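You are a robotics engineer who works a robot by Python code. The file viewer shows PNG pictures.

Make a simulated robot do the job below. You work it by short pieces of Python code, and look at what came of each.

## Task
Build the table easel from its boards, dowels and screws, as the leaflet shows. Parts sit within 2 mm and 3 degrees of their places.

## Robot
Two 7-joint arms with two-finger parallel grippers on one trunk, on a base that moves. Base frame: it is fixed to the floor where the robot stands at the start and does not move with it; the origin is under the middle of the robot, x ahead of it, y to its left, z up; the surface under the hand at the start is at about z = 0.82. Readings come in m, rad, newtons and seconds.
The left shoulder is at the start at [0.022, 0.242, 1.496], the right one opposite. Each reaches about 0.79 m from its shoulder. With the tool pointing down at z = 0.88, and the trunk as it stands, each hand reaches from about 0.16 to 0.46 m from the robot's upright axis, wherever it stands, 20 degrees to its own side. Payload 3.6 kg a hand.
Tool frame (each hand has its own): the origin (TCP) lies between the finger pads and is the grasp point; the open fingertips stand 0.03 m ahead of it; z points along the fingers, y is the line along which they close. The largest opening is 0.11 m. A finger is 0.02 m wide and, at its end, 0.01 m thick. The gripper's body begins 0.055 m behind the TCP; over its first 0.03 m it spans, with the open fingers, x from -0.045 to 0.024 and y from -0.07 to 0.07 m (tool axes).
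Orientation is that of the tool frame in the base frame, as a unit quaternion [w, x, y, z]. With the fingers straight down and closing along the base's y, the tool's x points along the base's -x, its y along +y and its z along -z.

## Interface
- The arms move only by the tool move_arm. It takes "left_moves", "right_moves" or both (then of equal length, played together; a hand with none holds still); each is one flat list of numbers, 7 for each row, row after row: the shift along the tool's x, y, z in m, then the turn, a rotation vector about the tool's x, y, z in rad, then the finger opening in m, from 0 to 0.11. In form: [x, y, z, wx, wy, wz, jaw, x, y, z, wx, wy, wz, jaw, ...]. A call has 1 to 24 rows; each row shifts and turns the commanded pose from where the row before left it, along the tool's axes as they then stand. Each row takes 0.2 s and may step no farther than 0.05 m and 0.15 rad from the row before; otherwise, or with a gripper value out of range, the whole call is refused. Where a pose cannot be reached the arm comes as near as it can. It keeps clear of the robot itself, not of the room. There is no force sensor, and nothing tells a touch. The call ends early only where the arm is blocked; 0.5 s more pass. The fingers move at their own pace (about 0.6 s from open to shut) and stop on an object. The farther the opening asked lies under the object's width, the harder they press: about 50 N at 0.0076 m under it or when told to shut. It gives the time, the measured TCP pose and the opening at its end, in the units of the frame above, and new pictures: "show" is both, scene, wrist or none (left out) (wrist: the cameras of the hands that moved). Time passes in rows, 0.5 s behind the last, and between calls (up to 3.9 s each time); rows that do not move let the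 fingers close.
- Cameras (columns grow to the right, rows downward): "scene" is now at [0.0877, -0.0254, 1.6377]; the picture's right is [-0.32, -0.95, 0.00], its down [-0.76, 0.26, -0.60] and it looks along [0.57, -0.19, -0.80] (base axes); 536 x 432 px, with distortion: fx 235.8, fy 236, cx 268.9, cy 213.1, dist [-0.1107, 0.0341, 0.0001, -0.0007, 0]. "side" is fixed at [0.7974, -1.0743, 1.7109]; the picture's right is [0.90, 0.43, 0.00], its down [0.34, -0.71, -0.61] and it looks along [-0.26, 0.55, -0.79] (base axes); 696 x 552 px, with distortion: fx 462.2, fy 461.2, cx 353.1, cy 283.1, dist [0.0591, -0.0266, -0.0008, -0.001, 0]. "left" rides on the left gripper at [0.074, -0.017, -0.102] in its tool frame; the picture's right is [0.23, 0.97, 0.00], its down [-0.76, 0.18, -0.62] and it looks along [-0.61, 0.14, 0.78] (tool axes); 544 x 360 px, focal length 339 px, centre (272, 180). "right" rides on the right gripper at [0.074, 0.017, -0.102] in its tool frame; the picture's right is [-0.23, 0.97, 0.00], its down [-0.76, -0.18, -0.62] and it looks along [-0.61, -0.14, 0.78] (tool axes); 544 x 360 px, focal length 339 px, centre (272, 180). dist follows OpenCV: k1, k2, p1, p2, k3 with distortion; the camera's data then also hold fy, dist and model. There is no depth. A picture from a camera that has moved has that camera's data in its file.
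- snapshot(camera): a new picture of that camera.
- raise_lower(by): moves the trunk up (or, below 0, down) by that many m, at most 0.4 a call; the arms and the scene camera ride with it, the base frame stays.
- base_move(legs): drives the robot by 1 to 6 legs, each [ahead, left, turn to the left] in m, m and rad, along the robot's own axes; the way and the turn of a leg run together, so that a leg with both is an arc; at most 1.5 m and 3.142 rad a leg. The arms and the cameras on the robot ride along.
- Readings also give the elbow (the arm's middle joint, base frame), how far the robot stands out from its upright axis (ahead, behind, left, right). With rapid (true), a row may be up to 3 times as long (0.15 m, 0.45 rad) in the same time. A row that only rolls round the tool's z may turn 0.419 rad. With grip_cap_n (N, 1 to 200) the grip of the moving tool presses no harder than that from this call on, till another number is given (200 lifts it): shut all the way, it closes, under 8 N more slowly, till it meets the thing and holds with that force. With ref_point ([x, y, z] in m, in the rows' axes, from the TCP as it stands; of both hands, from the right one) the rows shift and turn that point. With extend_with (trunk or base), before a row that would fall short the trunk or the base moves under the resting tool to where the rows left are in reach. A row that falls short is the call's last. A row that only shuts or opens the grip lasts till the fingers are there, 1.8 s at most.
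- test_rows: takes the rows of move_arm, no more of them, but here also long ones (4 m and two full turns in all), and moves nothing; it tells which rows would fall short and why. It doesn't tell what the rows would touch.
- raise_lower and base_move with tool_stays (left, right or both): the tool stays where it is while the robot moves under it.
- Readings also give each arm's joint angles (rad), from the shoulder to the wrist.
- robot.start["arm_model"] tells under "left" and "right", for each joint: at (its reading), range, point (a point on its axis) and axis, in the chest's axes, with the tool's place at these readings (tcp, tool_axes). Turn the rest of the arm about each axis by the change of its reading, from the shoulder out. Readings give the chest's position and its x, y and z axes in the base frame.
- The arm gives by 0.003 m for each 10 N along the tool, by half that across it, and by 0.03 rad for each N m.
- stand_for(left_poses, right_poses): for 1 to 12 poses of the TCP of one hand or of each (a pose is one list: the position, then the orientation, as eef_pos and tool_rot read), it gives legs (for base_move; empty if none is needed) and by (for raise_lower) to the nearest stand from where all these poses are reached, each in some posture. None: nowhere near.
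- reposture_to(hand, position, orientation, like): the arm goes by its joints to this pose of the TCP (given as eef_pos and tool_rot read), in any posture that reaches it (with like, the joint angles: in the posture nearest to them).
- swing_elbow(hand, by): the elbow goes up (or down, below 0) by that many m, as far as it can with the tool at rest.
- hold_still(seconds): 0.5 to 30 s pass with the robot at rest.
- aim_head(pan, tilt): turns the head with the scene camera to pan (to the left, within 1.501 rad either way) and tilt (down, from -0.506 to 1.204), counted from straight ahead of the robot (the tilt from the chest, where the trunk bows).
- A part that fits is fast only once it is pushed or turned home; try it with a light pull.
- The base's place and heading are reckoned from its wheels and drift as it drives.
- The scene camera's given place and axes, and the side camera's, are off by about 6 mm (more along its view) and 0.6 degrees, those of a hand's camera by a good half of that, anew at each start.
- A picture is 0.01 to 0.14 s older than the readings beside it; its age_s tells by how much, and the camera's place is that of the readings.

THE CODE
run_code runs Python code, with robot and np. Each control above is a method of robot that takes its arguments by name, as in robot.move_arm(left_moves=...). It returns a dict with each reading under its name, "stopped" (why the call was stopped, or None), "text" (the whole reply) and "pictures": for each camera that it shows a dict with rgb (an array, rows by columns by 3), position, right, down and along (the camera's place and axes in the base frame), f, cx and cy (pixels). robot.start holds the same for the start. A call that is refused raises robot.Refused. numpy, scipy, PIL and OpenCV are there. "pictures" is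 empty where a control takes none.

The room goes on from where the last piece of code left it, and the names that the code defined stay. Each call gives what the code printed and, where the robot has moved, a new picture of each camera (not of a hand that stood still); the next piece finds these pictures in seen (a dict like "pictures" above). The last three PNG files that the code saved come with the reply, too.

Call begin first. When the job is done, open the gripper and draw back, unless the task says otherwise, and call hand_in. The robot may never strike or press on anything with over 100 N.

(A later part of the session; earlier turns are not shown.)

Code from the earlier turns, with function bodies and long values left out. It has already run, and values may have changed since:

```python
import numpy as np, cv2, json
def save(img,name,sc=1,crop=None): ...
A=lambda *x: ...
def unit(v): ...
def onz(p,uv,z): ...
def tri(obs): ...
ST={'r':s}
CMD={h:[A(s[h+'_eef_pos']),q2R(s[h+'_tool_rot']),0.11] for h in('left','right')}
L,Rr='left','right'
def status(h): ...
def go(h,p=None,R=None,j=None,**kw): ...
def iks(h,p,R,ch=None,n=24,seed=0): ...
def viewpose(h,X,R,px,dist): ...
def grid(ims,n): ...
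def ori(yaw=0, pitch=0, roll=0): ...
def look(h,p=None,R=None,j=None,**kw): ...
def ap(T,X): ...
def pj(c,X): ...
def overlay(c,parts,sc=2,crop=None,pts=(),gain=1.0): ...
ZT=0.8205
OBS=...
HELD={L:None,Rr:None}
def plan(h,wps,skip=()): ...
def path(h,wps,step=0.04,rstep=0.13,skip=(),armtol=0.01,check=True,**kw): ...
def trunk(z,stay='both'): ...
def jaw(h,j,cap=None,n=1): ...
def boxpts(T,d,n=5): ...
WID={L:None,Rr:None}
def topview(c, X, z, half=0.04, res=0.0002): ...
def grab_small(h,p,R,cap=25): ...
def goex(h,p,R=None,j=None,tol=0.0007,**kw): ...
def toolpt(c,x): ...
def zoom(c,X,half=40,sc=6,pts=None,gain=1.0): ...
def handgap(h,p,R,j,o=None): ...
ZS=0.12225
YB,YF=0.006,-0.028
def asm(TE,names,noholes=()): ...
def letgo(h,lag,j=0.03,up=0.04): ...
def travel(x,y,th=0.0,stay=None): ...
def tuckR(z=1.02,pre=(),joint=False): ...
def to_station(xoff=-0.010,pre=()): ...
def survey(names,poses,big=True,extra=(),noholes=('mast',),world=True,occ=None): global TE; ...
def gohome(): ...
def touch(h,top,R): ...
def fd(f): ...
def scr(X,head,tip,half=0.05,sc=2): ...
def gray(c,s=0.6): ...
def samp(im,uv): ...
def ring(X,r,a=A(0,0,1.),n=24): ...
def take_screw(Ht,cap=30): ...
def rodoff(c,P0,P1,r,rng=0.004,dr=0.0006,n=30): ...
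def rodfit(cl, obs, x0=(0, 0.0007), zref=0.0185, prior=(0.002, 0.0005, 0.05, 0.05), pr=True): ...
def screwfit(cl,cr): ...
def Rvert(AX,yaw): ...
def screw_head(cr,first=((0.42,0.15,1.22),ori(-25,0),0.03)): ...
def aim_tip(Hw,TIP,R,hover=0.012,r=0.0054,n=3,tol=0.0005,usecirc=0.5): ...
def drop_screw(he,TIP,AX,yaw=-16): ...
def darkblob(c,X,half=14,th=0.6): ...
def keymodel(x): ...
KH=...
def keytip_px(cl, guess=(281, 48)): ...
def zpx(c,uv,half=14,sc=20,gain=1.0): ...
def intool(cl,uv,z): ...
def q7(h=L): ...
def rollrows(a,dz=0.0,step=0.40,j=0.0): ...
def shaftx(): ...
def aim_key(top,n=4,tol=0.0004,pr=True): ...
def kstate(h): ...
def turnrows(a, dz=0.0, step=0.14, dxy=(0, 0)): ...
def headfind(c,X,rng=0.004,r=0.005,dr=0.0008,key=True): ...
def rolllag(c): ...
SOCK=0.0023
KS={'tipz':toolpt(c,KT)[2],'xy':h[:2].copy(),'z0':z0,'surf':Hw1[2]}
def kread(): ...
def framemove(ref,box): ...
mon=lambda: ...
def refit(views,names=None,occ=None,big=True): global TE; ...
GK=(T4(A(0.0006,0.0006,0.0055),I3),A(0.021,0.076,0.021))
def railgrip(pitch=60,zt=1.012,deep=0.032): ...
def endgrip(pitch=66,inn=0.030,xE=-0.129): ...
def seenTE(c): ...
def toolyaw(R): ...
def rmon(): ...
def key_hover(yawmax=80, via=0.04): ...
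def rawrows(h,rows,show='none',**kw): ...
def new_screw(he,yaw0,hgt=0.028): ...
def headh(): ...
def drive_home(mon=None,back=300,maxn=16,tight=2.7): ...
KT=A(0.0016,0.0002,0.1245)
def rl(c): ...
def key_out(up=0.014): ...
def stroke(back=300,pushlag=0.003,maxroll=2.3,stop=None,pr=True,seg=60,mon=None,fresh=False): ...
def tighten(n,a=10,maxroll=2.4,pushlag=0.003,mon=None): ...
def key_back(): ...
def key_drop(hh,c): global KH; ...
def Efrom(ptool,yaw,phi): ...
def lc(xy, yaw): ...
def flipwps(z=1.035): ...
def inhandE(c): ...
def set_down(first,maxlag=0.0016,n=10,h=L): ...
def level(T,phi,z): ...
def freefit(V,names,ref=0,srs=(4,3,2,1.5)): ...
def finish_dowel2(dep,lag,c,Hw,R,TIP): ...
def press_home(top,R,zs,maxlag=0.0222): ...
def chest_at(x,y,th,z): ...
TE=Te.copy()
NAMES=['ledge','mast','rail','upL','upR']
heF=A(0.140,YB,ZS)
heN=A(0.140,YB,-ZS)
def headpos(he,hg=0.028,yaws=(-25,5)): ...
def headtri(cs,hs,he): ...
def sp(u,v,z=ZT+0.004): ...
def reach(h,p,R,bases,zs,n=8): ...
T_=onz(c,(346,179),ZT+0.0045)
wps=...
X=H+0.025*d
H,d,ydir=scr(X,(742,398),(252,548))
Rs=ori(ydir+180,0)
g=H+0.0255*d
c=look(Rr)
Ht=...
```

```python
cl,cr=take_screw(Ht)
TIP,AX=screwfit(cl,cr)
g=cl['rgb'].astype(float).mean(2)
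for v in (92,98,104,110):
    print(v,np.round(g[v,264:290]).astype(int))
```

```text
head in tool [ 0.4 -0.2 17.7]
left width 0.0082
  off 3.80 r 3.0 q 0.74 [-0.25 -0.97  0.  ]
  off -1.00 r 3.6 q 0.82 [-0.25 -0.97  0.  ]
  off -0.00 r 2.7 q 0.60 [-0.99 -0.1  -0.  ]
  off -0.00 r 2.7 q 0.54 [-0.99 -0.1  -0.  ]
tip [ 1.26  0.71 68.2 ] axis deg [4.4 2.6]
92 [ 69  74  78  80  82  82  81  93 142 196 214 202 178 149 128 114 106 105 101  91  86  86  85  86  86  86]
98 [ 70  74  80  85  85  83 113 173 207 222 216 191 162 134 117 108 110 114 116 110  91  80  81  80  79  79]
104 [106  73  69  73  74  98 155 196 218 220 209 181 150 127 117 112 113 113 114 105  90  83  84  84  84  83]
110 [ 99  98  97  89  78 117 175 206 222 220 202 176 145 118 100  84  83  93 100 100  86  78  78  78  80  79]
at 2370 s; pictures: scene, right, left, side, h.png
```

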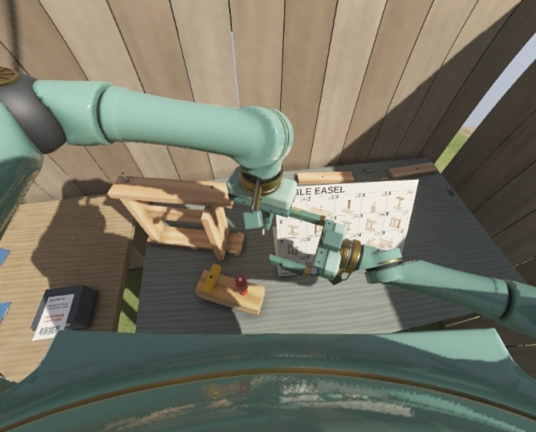

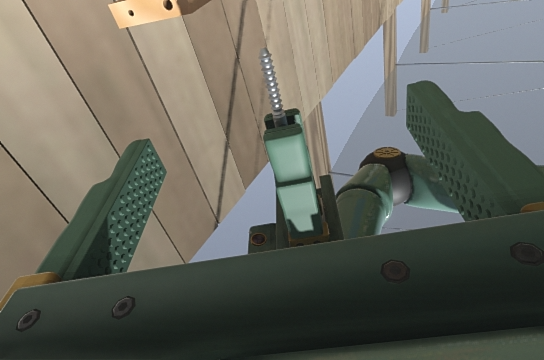

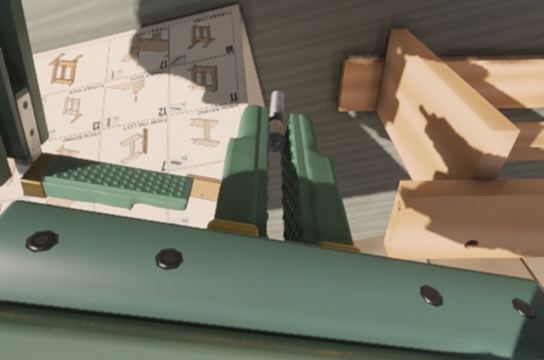

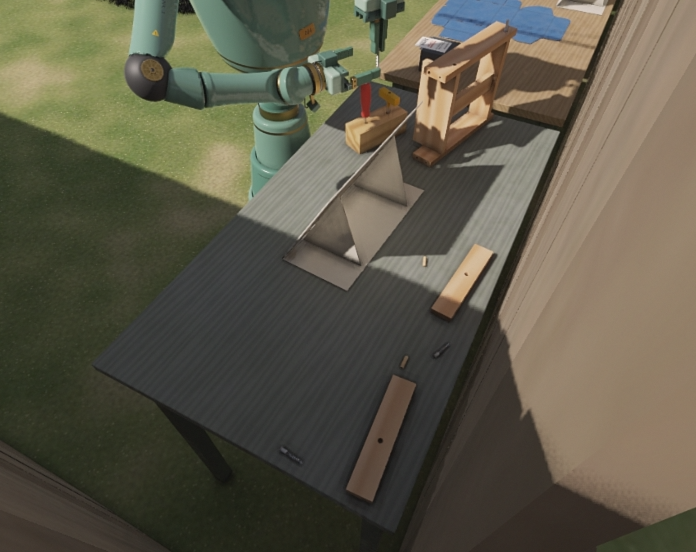

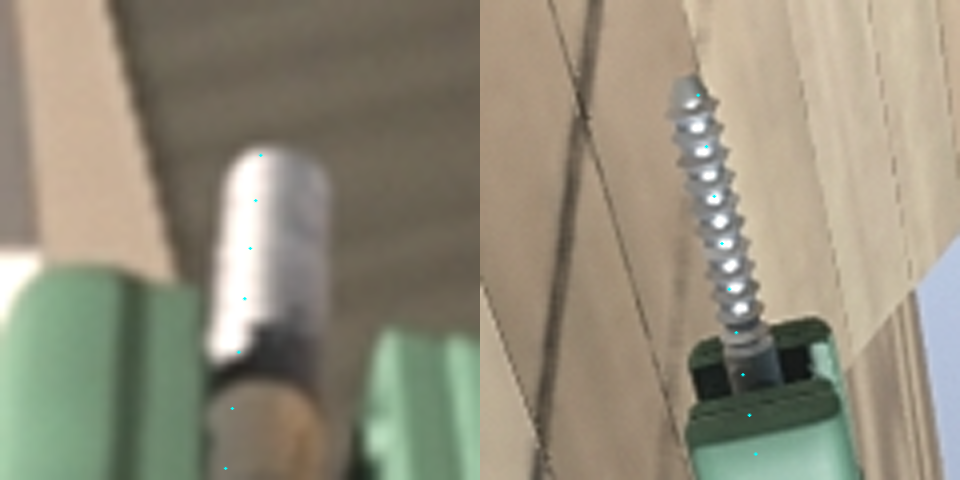

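```python
TIP=A(-0.0002,0.0021,0.068); AX=unit(A(0,0.028,1))
go(L,CMD[L][0]+A(0,0,0.04),quiet=True)
go(L,A(0.42,0.12,1.24),ori(-25,0),quiet=True)
poses=[(viewpose(L,ap(TE,A(0.14,YB,0.02)),ori(-16,0),(272,70),0.27),ori(-16,0)),(viewpose(L,ap(TE,A(0.14,-0.01,-ZS)),ori(-5,0),(200,70),0.25),ori(-5,0)),(viewpose(L,ap(TE,A(0.14,-0.01,-ZS)),ori(-40,0),(330,70),0.25),ori(-40,0))]
V=survey(NAMES,poses)
drop_screw(heN,TIP,AX,yaw=-16)
go(L,CMD[L][0]+A(0,0,0.03),j=0.09,quiet=True)
cs,hs=headpos(heN); P=headtri(cs,hs,heN)
```

```text
moved [-11.3   8.8  14. ]
fit n 475 med px 0.19 in 0.9 x [-0.27  0.05  0.36 -1.32  1.68 -0.47] sd [0.37 0.34 0.26 1.47 1.56 1.11]
circle-model [0.6 1.3] hole-tip [-0.42  0.2 ]
(depth, lag) mm [(-0.5, 0.8), (2.2, 0.1), (4.9, -0.6), (6.3, 0.0), (8.1, 0.2), (9.9, 0.4), (12.8, -0.5), (13.5, 0.8), (16.4, -0.1), (18.7, -0.4), (20.2, 0.1), (20.4, 1.9), (20.4, 3.9)] side [0.5 0.5]
head - hole mm [ 0.7 -0.4 28.9] ([0.0001, 0.0001],)
at 2396 s; pictures: scene, left, side, s.png, a.png
```

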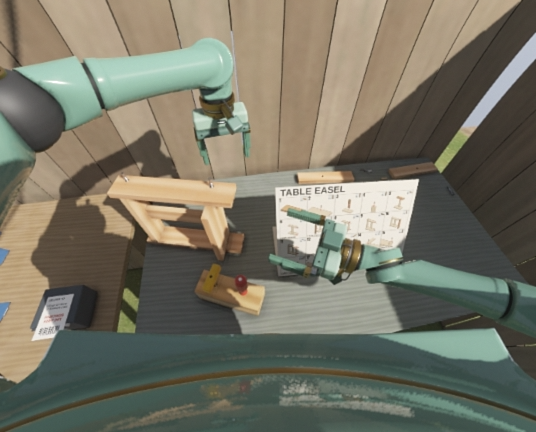

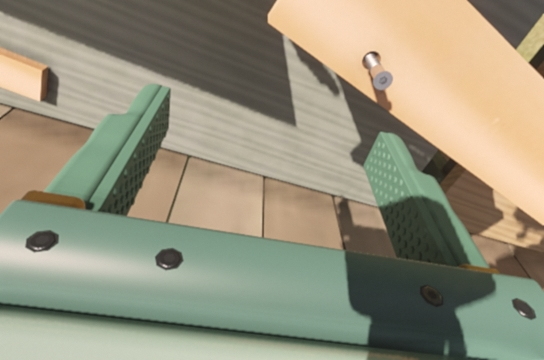

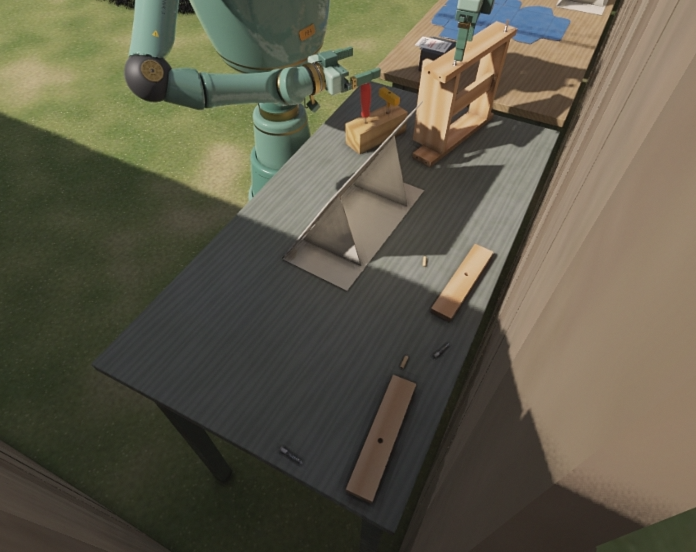

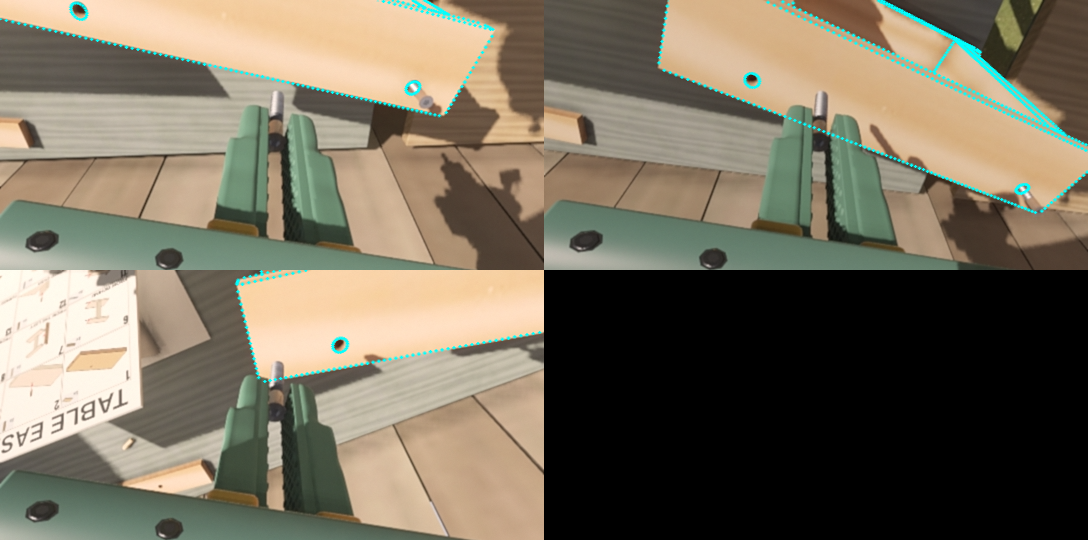

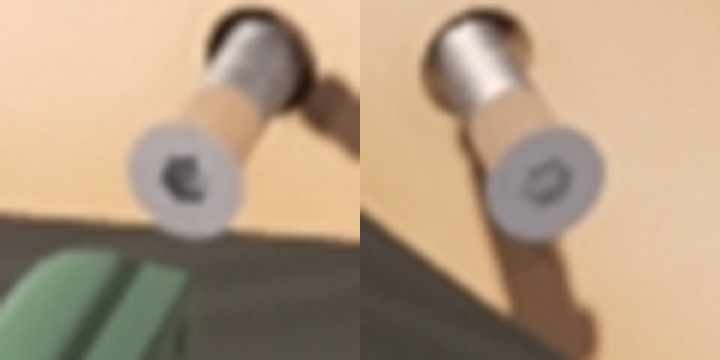

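```python
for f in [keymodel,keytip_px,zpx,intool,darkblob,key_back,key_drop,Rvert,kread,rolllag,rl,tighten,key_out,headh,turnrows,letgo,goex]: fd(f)
print(KT,GK,KH,SOCK,KS)
path(Rr,[(A(0.32,-0.12,1.1),ori(58,45))],quiet=True)
Km=A(0.342,0.161,0.957)
Rk=ori(-116.7,0)
wps=[(A(0.42,0.15,1.22),ori(-50,0)),(A(0.36,0.17,1.16),Rk),(viewpose(L,Km,Rk,(272,80),0.22),Rk)]
print(wps[-1][0]); plan(L,wps)
```

```text
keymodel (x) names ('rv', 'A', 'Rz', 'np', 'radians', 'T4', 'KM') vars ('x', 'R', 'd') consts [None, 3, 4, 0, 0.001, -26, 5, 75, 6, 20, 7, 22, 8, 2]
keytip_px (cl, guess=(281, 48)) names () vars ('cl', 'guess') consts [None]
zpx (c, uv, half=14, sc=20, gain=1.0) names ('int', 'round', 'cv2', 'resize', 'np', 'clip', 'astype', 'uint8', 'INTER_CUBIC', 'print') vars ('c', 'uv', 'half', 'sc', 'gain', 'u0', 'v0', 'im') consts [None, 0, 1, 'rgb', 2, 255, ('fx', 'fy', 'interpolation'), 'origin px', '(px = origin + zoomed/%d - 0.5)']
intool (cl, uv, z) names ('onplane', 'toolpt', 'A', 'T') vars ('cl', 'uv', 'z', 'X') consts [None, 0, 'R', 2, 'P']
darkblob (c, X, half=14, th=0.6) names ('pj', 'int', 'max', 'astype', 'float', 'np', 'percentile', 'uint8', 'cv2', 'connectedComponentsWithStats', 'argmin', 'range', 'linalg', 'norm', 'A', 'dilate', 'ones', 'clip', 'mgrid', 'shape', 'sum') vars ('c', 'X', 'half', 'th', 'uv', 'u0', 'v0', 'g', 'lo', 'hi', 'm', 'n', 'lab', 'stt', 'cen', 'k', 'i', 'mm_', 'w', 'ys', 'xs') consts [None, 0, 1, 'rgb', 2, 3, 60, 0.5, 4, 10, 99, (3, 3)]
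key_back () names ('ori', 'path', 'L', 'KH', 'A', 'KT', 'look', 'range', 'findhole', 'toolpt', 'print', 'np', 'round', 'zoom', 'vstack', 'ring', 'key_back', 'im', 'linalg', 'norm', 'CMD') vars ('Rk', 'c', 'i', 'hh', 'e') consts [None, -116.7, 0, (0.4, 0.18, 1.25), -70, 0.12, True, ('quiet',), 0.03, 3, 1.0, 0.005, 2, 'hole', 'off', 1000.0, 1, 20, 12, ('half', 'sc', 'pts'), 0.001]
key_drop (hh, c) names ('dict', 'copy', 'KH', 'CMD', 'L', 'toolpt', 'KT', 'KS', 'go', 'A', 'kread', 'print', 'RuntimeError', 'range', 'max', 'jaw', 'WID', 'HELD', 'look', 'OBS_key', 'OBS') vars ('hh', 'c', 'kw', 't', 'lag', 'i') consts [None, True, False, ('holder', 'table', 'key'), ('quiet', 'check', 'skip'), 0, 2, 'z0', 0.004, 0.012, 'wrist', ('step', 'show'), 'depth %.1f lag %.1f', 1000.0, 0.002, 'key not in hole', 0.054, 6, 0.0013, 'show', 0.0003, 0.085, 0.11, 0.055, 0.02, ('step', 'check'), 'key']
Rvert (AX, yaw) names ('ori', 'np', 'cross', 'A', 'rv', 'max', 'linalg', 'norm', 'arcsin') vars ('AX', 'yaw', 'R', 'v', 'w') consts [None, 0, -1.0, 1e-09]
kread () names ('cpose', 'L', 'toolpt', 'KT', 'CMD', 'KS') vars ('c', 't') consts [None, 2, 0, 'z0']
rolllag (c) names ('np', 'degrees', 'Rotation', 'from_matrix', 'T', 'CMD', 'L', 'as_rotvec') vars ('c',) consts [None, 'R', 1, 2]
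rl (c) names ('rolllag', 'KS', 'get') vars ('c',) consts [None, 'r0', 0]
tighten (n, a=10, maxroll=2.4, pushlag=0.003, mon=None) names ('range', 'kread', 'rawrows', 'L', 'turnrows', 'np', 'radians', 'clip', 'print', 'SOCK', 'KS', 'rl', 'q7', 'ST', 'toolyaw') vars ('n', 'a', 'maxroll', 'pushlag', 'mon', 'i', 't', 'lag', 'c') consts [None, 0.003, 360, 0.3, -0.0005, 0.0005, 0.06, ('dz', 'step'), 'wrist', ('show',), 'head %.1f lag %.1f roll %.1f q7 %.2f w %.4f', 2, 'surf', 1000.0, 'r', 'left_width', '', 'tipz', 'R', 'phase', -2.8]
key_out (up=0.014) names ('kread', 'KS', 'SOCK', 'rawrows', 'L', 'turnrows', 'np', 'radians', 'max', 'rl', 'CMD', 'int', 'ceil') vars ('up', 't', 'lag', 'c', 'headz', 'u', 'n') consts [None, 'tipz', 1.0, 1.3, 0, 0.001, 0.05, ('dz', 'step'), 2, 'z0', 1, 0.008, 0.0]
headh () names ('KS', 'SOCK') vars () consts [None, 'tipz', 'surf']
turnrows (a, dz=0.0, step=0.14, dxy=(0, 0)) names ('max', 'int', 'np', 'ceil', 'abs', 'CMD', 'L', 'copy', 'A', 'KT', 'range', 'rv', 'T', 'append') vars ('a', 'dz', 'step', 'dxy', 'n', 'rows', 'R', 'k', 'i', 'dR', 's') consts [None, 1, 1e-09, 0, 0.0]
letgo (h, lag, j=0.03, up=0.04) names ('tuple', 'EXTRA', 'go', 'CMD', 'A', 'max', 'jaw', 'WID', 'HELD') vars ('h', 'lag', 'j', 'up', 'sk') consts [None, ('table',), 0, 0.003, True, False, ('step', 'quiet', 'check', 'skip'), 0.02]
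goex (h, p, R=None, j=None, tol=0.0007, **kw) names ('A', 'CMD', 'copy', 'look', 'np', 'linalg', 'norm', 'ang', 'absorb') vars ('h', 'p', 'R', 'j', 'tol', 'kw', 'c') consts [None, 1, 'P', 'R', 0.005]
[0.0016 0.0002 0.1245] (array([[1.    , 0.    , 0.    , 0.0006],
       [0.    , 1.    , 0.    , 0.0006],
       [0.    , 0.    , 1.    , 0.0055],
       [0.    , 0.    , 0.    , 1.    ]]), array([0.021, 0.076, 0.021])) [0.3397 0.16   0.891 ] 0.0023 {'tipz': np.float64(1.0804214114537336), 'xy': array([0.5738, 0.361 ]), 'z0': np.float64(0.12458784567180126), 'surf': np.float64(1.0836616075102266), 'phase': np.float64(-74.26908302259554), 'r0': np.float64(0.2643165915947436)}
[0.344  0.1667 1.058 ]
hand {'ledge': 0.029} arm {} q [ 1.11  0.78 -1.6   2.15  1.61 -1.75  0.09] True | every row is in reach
at 2398 s; pictures: scene, right, side
```

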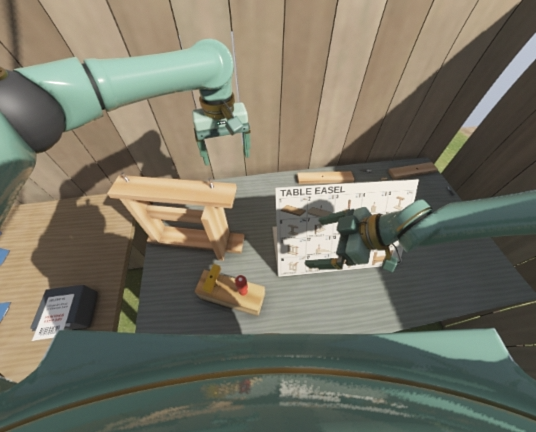

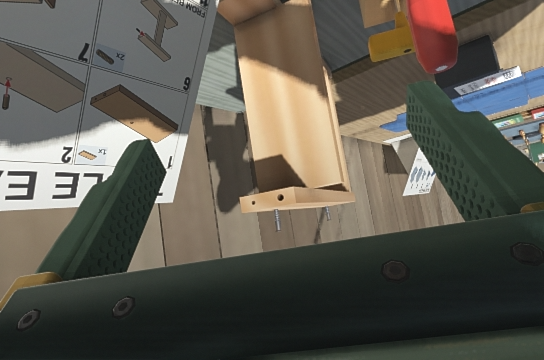

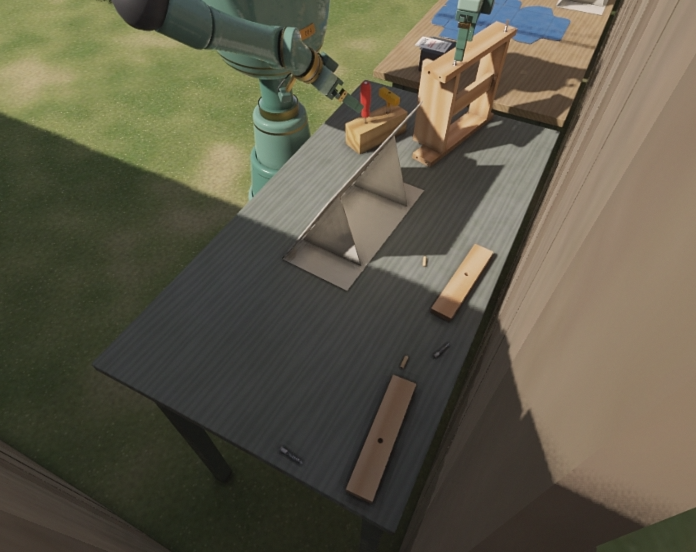

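```python
path(L,wps,quiet=True)
c1=look(L,j=0.11)
R2=ori(-150,0)
p2=viewpose(L,Km,R2,(150,70),0.22)
plan(L,[(p2,R2)])
c2=look(L,p2,R2)
b1=darkblob(c1,Km); b2=darkblob(c2,Km)
print(b1,b2)
save(grid([zoom(c1,Km,half=75,sc=4),zoom(c2,Km,half=75,sc=4)],2),'a.png')
```

```text
hand {'ledge': 0.023, 'upR': 0.02} arm {} q [ 1.11  0.56 -1.55  1.87  1.66 -1.77 -0.56] True | every row is in reach
[267.6218  81.4306] [146.1974  71.9632]
at 2405 s; pictures: scene, left, side, a.png
```

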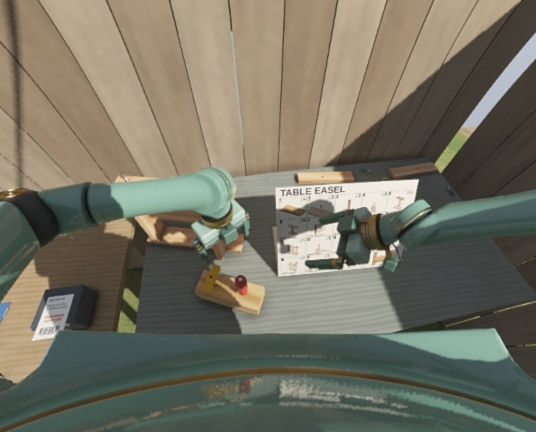

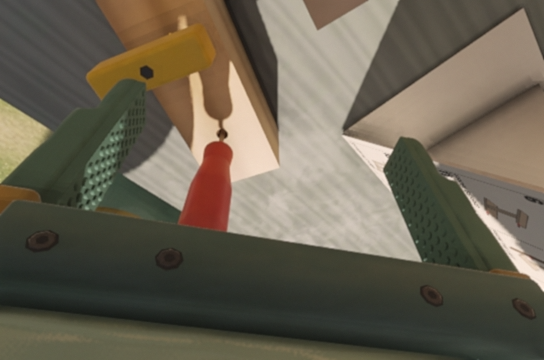

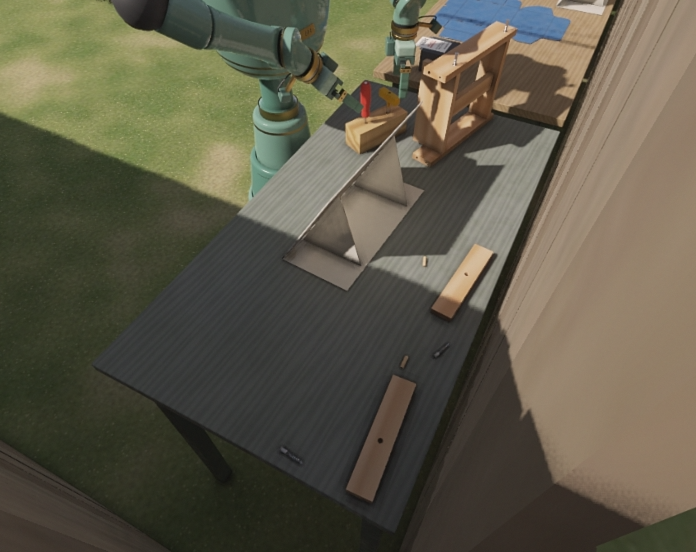

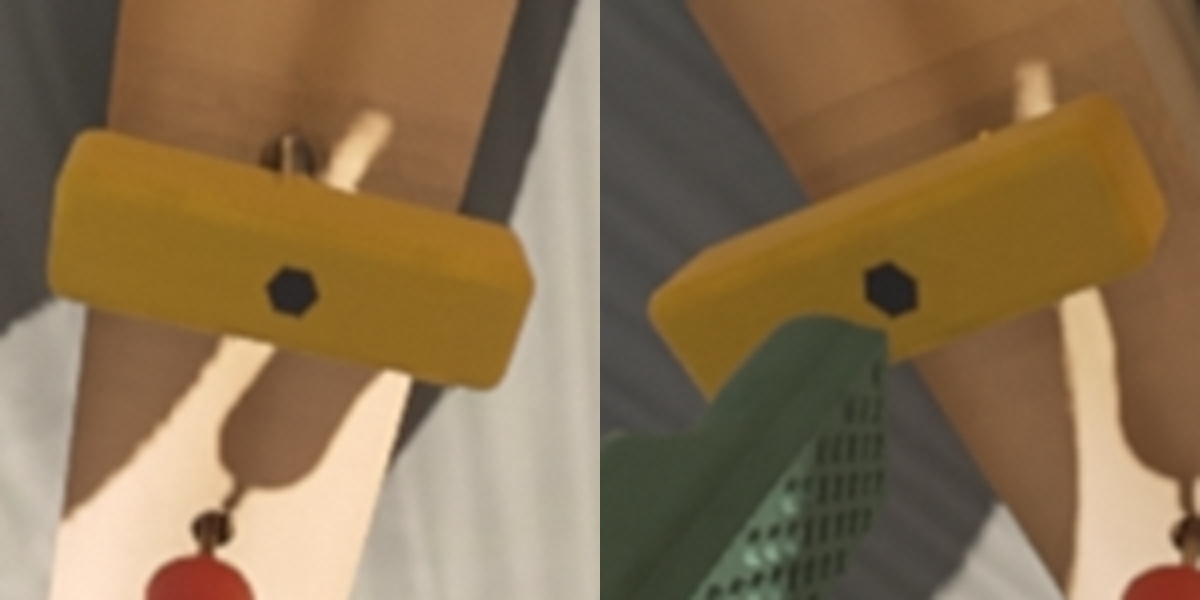

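```python
Km,res=tri([(c1,b1),(c2,b2)]); print(Km,res)
u0=pj(c1,A(0.342,0.161,0.957))[0]
def z2px(u,v): return (int(round(u0[0]))-75+(u+0.5)/4-0.5, int(round(u0[1]))-75+(v+0.5)/4-0.5)
a=onz(c1,z2px(75,301),Km[2]-0.001); b=onz(c1,z2px(470,386),Km[2]-0.001)
print('edge yaw',np.degrees(np.arctan2(*(b-a)[1::-1])))
hh=onz(c1,z2px(288,160),0.891); print('hole',hh,KH, 'mark-hole',(Km-hh)*1e3)
save(zpx(c1,pj(c1,hh)[0],half=14,sc=25,gain=1.6),'a.png')
```

```text
[0.3398 0.1622 0.9566] [0.0009, 0.0009]
edge yaw -26.623286264532393
hole [0.34   0.1631 0.891 ] [0.3397 0.16   0.891 ] mark-hole [-0.145  -0.9017 65.5648]
origin px 254 35 (px = origin + zoomed/25 - 0.5)
at 2405 s; pictures: a.png
```

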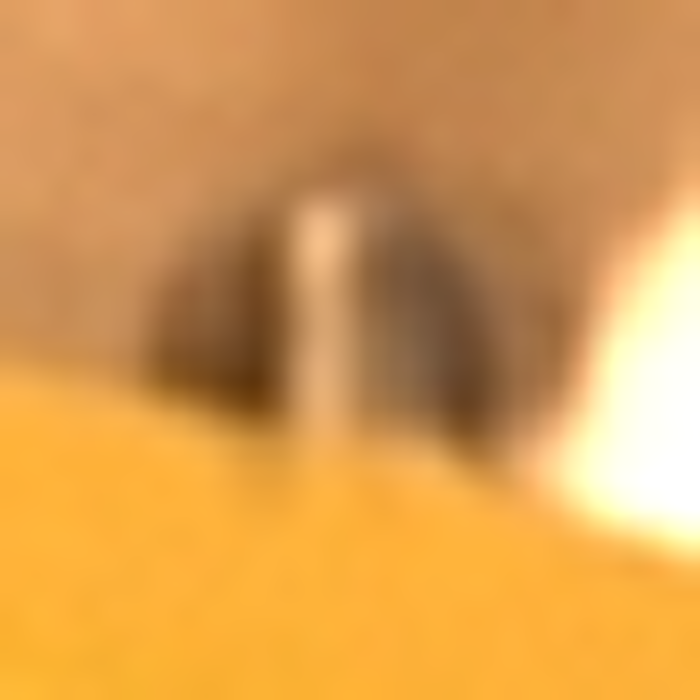

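```python
KH=A(hh[0],hh[1]-0.0004,0.891)
Rk=ori(-116.6,0)
hc=Km-A(0,0,0.0105)
pg=hc-Rk@A(0.0003,0.0007,0.006)
OBS_key=OBS.pop('key')
path(L,[(pg+A(0,0,0.07),Rk)],quiet=True)
c=goex(L,pg+A(0,0,0.045),Rk,j=0.11)
path(L,[(pg,Rk)],step=0.012)
c=look(L)
print('mark in tool',np.round(c['R'].T@(Km-c['P'])*1e3,1), 'seen',intool(c,darkblob(c,Km),-0.0045))
```

```text
left t 2410.1 p [0.3396 0.1621 0.9516] err mm [ 0.548  -0.1281 -0.4648] rot deg [ 0.5   0.27 -0.09] w 0.1099 q [ 0.88  0.68 -1.62  1.89  1.33 -1.56 -0.08]
mark in tool [ 0.   0.5 -4.8] seen [-0.0004  0.001  -0.0045]
at 2411 s; pictures: scene, left, side
```

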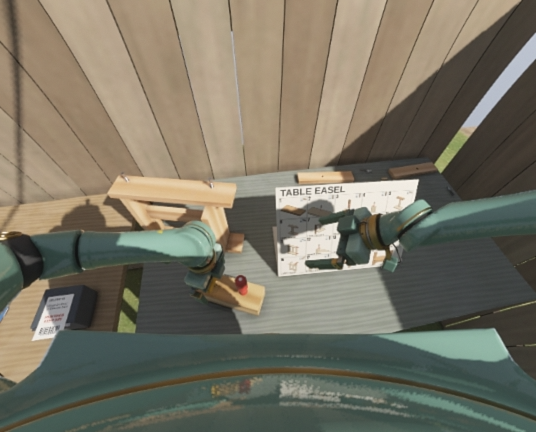

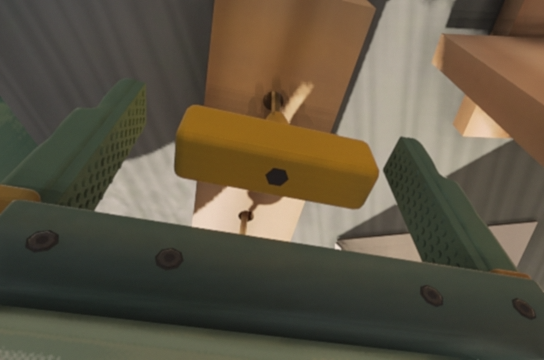

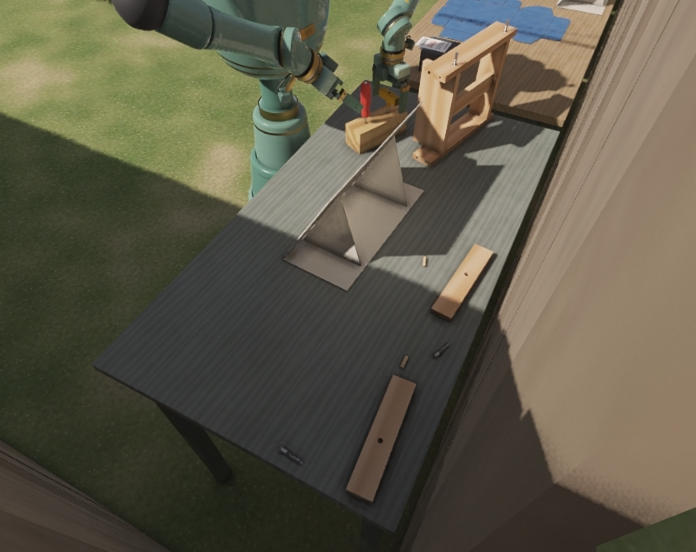

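```python
jaw(L,0.085)
jaw(L,0.0,cap=200)
w=ST['r']['left_width']; print(w)
WID[L]=w
c0=look(L)
go(L,CMD[L][0]+A(0,0,0.085),step=0.015,check=False,quiet=True)
HELD[L]=np.array([[0.001,0,z] for z in np.linspace(0.02,0.1245,12)])
go(L,A(0.345,0.165,1.16),quiet=True)
c=look(L)
print('mark',intool(c,darkblob(c,toolpt(c,A(0,0,-0.0045))),-0.0045)*1e3)
print('ideal tip px',pj(c,toolpt(c,A(0,0.0007,0.1245))),pj(c,toolpt(c,KT)))
save(zpx(c,(273,62),half=20,sc=20,gain=1.3),'a.png')
```

```text
0.0754
mark [ 0.0556  0.3634 -4.5   ]
ideal tip px [[273.9282  57.8128]] [[273.747   55.2731]]
origin px 253 42 (px = origin + zoomed/20 - 0.5)
at 2417 s; pictures: scene, left, side, a.png
```

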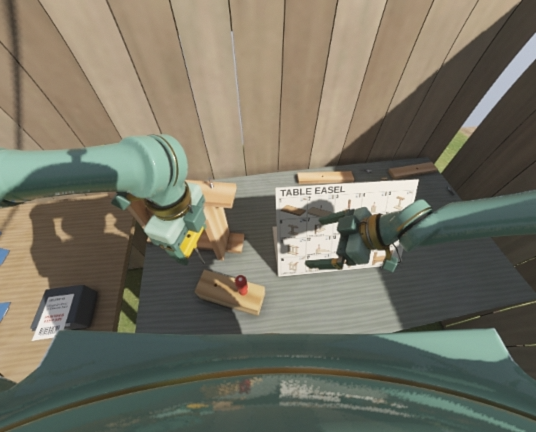

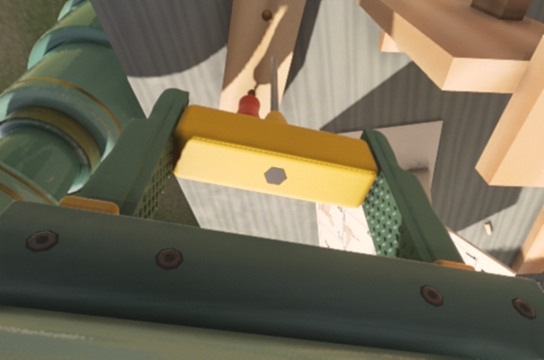

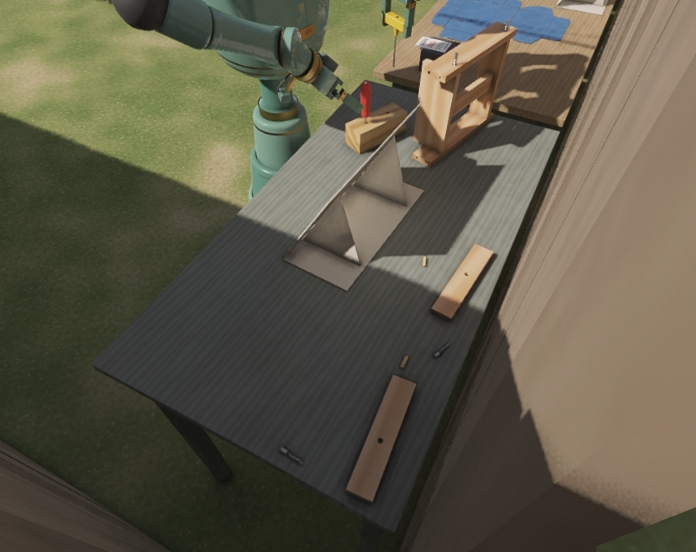

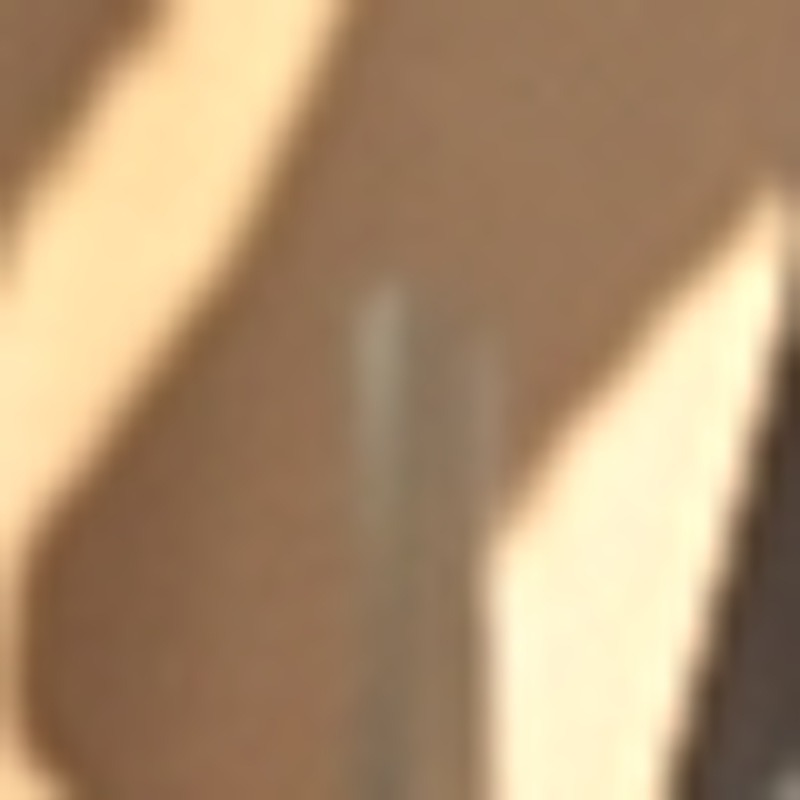

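```python
KT=A(0.0,0.0006,0.1245)
yE=np.degrees(np.arctan2(TE[1,1],TE[0,1])); print(yE)
def endgripC(pitch=57,inn=0.03,xE=0.129):
    R=ori(yE+90,pitch)
    tip=ap(TE,A(xE,-0.011,-0.1833+inn))
    return tip-0.03*R[:,2],R
pe,Re=endgripC(57,0.032,0.127)
print(pe,Re[:,2], Re[:,1]@TE[:3,1])
go(L,A(0.36,0.22,1.29),ori(-60,0),quiet=True)
wps=[(pe-0.07*Re[:,2]+A(0,0,0.01),Re),(pe-0.035*Re[:,2],Re)]
plan(Rr,wps); plan(Rr,wps+[(pe,Re)])
for he,y0 in ((heN,68),(heF,95)):
    X=ap(TE,he)+A(0,0,0.04+0.1245)
    s=iks(L,X,ori(y0,0),n=8); print([(round(a[0],2),np.round(a[1],2).tolist()) for a in s[:3]])
```

```text
-16.514983064500292
[0.4949 0.0759 1.1051] [ 0.2384  0.8041 -0.5446] -0.9999999467553226
hand {'leaflet': 0.023, 'upR': 0.021} arm {} q [ 1.73  0.1  -2.45  1.41  0.82  0.43  0.66] True | every row is in reach
hand {'leaflet': 0.023, 'ledge': 0.02, 'upR': 0.021} arm {} q [ 1.66  0.01 -2.45  1.29  0.82  0.44  0.68] True | every row is in reach
[(0.12, [1.81, 0.51, -1.76, 1.47, 2.35, -1.82, 2.88]), (0.11, [1.4, 0.46, -1.12, 1.47, -2.75, 2.46, -1.8])]
[(0.56, [1.62, 0.88, -1.47, 1.22, -2.31, 2.09, -1.68]), (0.07, [1.56, 0.87, -1.35, 1.22, 2.24, -2.17, 2.93]), (0.02, [1.32, -0.16, 0.91, 1.22, 0.92, 2.71, 2.98])]
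at 2419 s; pictures: scene, left, side
```

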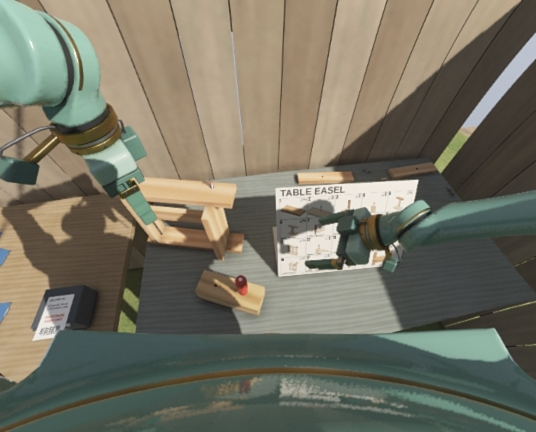

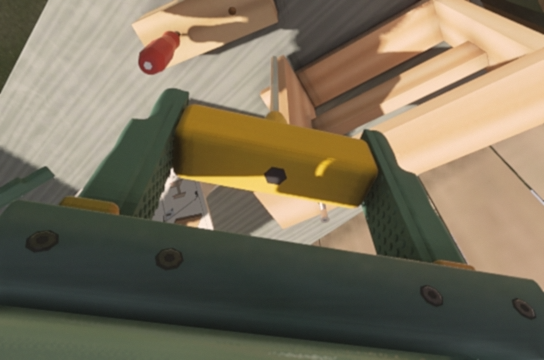

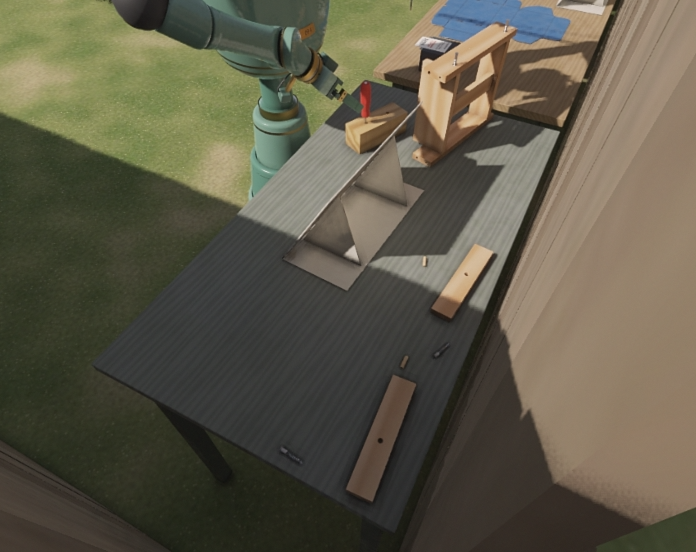

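```python
path(Rr,wps,quiet=True)
c=goex(Rr,pe-0.02*Re[:,2],Re)
print(seenTE(c))
save(overlay(c,asm(TE,NAMES)) if True else None,'a.png')
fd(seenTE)
```

```text
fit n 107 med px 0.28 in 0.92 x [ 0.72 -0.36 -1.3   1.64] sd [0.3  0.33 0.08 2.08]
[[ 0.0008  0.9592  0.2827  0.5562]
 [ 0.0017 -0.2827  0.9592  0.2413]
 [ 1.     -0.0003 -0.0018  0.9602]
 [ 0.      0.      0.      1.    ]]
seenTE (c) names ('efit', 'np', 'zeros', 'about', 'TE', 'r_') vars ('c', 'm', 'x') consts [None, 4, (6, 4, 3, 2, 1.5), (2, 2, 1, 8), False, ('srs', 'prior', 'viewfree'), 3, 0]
at 2423 s; pictures: scene, right, side, a.png
```

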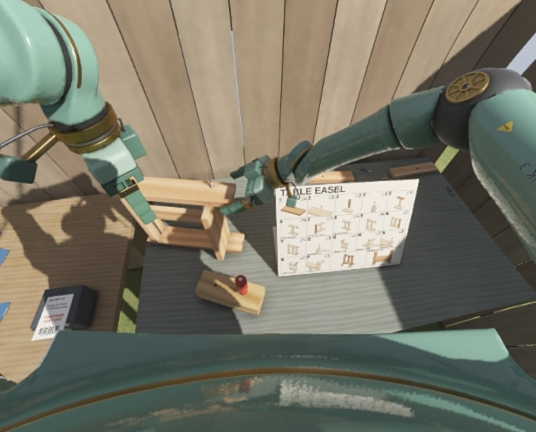

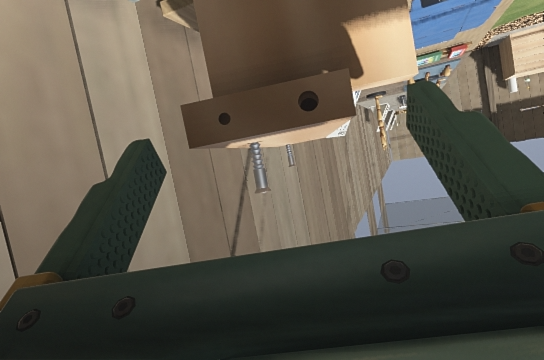

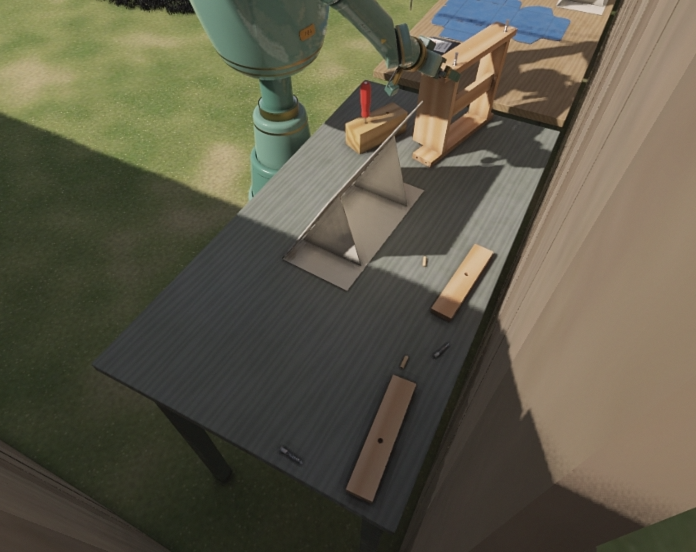

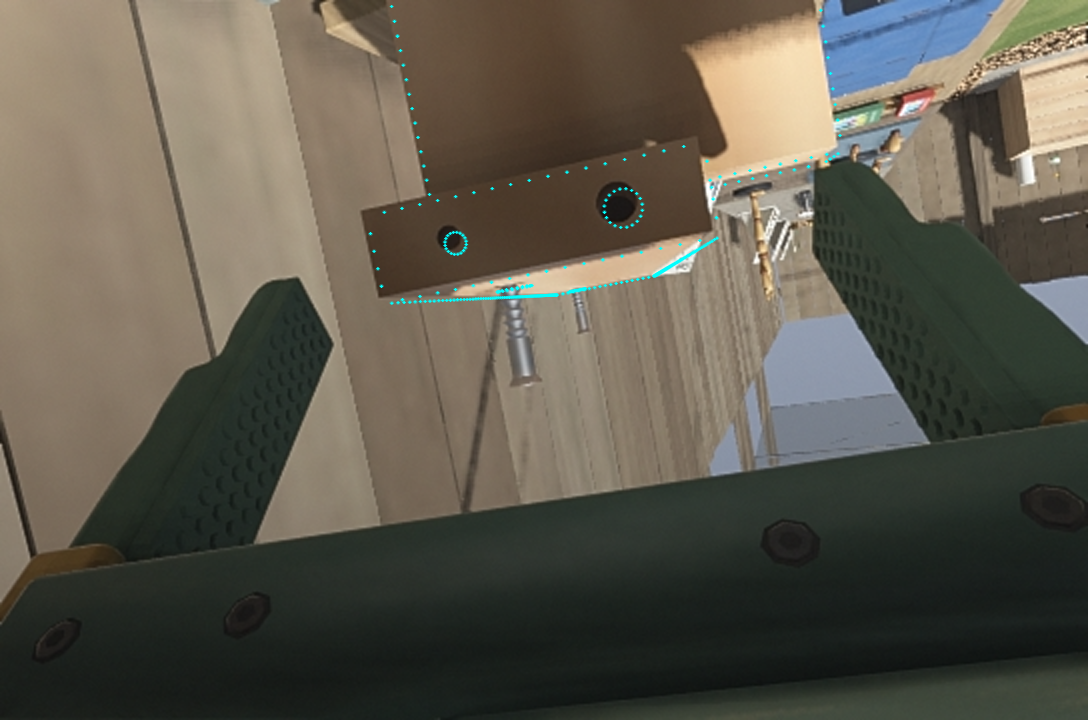

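```python
c=goex(Rr,pe+A(0.0007,-0.0004,0),Re)
jaw(Rr,0.078)
jaw(Rr,0.0,cap=200); WID[Rr]=ST['r']['right_width']; print(WID)
rref=look(Rr); status(Rr)
print('seen',np.round((seenTE(rref)-TE)[:3,3]*1e3,1))
go(L,A(0.48,0.17,1.30),ori(0,0),quiet=True)
new_screw(heN,45,hgt=0.0289)
print(KS)
key_hover(50)
c=look(L)
X=A(*KS['xy'],KS['tipz']+SOCK)
save(zoom(c,X,half=25,sc=12,pts=np.vstack([ring(X,0.005),toolpt(c,KT)])),'a.png')
print(handgap(L,CMD[L][0],CMD[L][1],0.075))
```

```text
{'left': 0.0754, 'right': 0.0678}
right t 2428.5 p [0.4939 0.0746 1.1052] err mm [-1.7016 -0.8947  0.051 ] rot deg [ 0.25 -0.14  0.14] w 0.0678 q [ 1.63  0.05 -2.38  1.31  0.68  0.39  0.79]
fit n 102 med px 0.21 in 0.84 x [-0.03 -0.22 -1.52  2.44] sd [0.26 0.28 0.06 1.8 ]
seen [-0.  -0.2 -1.5]
{'tipz': np.float64(1.128350961832324), 'xy': array([0.5266, 0.123 ]), 'z0': np.float64(0.12458784567180126), 'surf': np.float64(1.101750961832324), 'phase': 12.99, 'r0': np.float64(0.2643165915947436)}
start yaw 45.0 q7 2.37
0.0770598517847062
at 2435 s; pictures: scene, right, left, side, a.png
```

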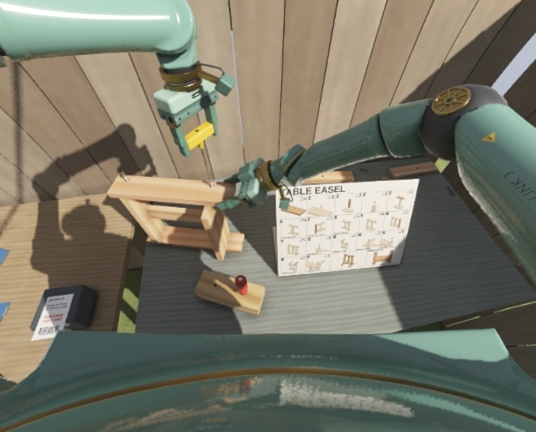

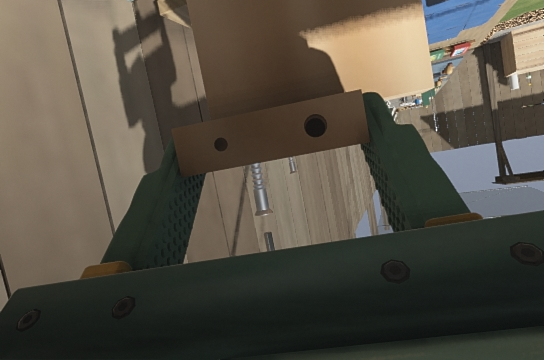

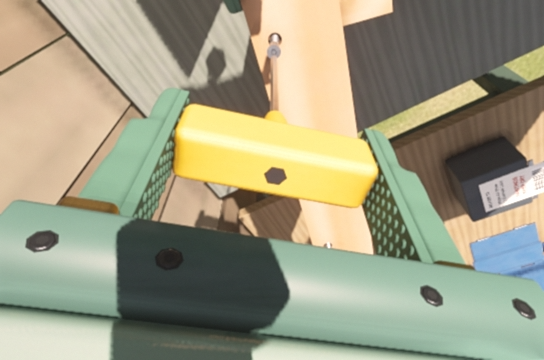

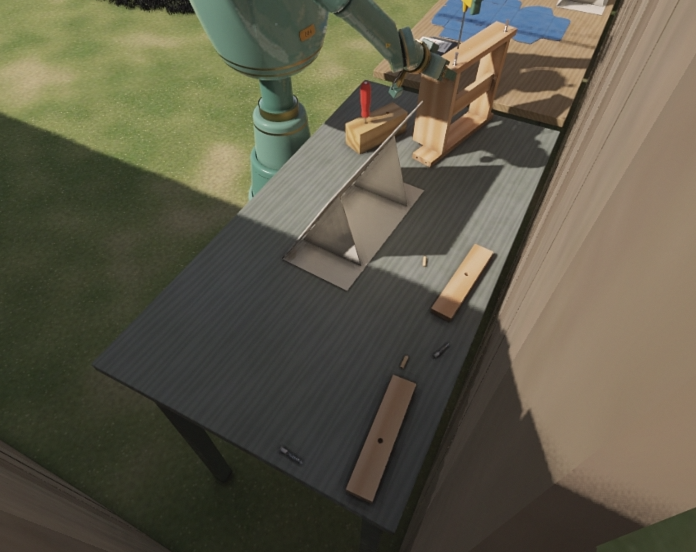

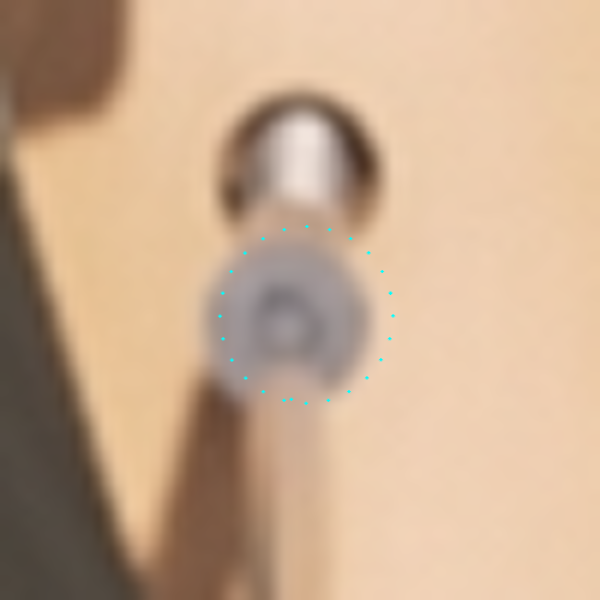

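```python
r=stroke(back=290,fresh=True,pushlag=0.0012,seg=30,mon=rmon)
print(r, headh()*1e3)
save(stroke.im,'a.png')
c=look(Rr); save(zoom(c,A(*KS['xy'],KS['tipz']),half=45,sc=8),'b.png')
```

```text
head 28.9; off [-0.2 -0.2] q 0.09 z0 1.7 r0 0.1 | -3.1/0.4/0.1 -2.2/1.9/0.2 -1.8/2.2/0.3 -3.3/0.6/0.3 -4.0/0.3/0.1 -4.2/0.7/0.4 -4.4/1.0/0.3 -4.7/1.0/-0.1 -4.9/1.1/0.3 -4.3/2.0/0.3 | ok q7 -2.68 R: [ 0.1 -0.  -0.2] mm -0.1 deg
ok 26.90587738418415
at 2451 s; pictures: scene, left, side, a.png, b.png
```

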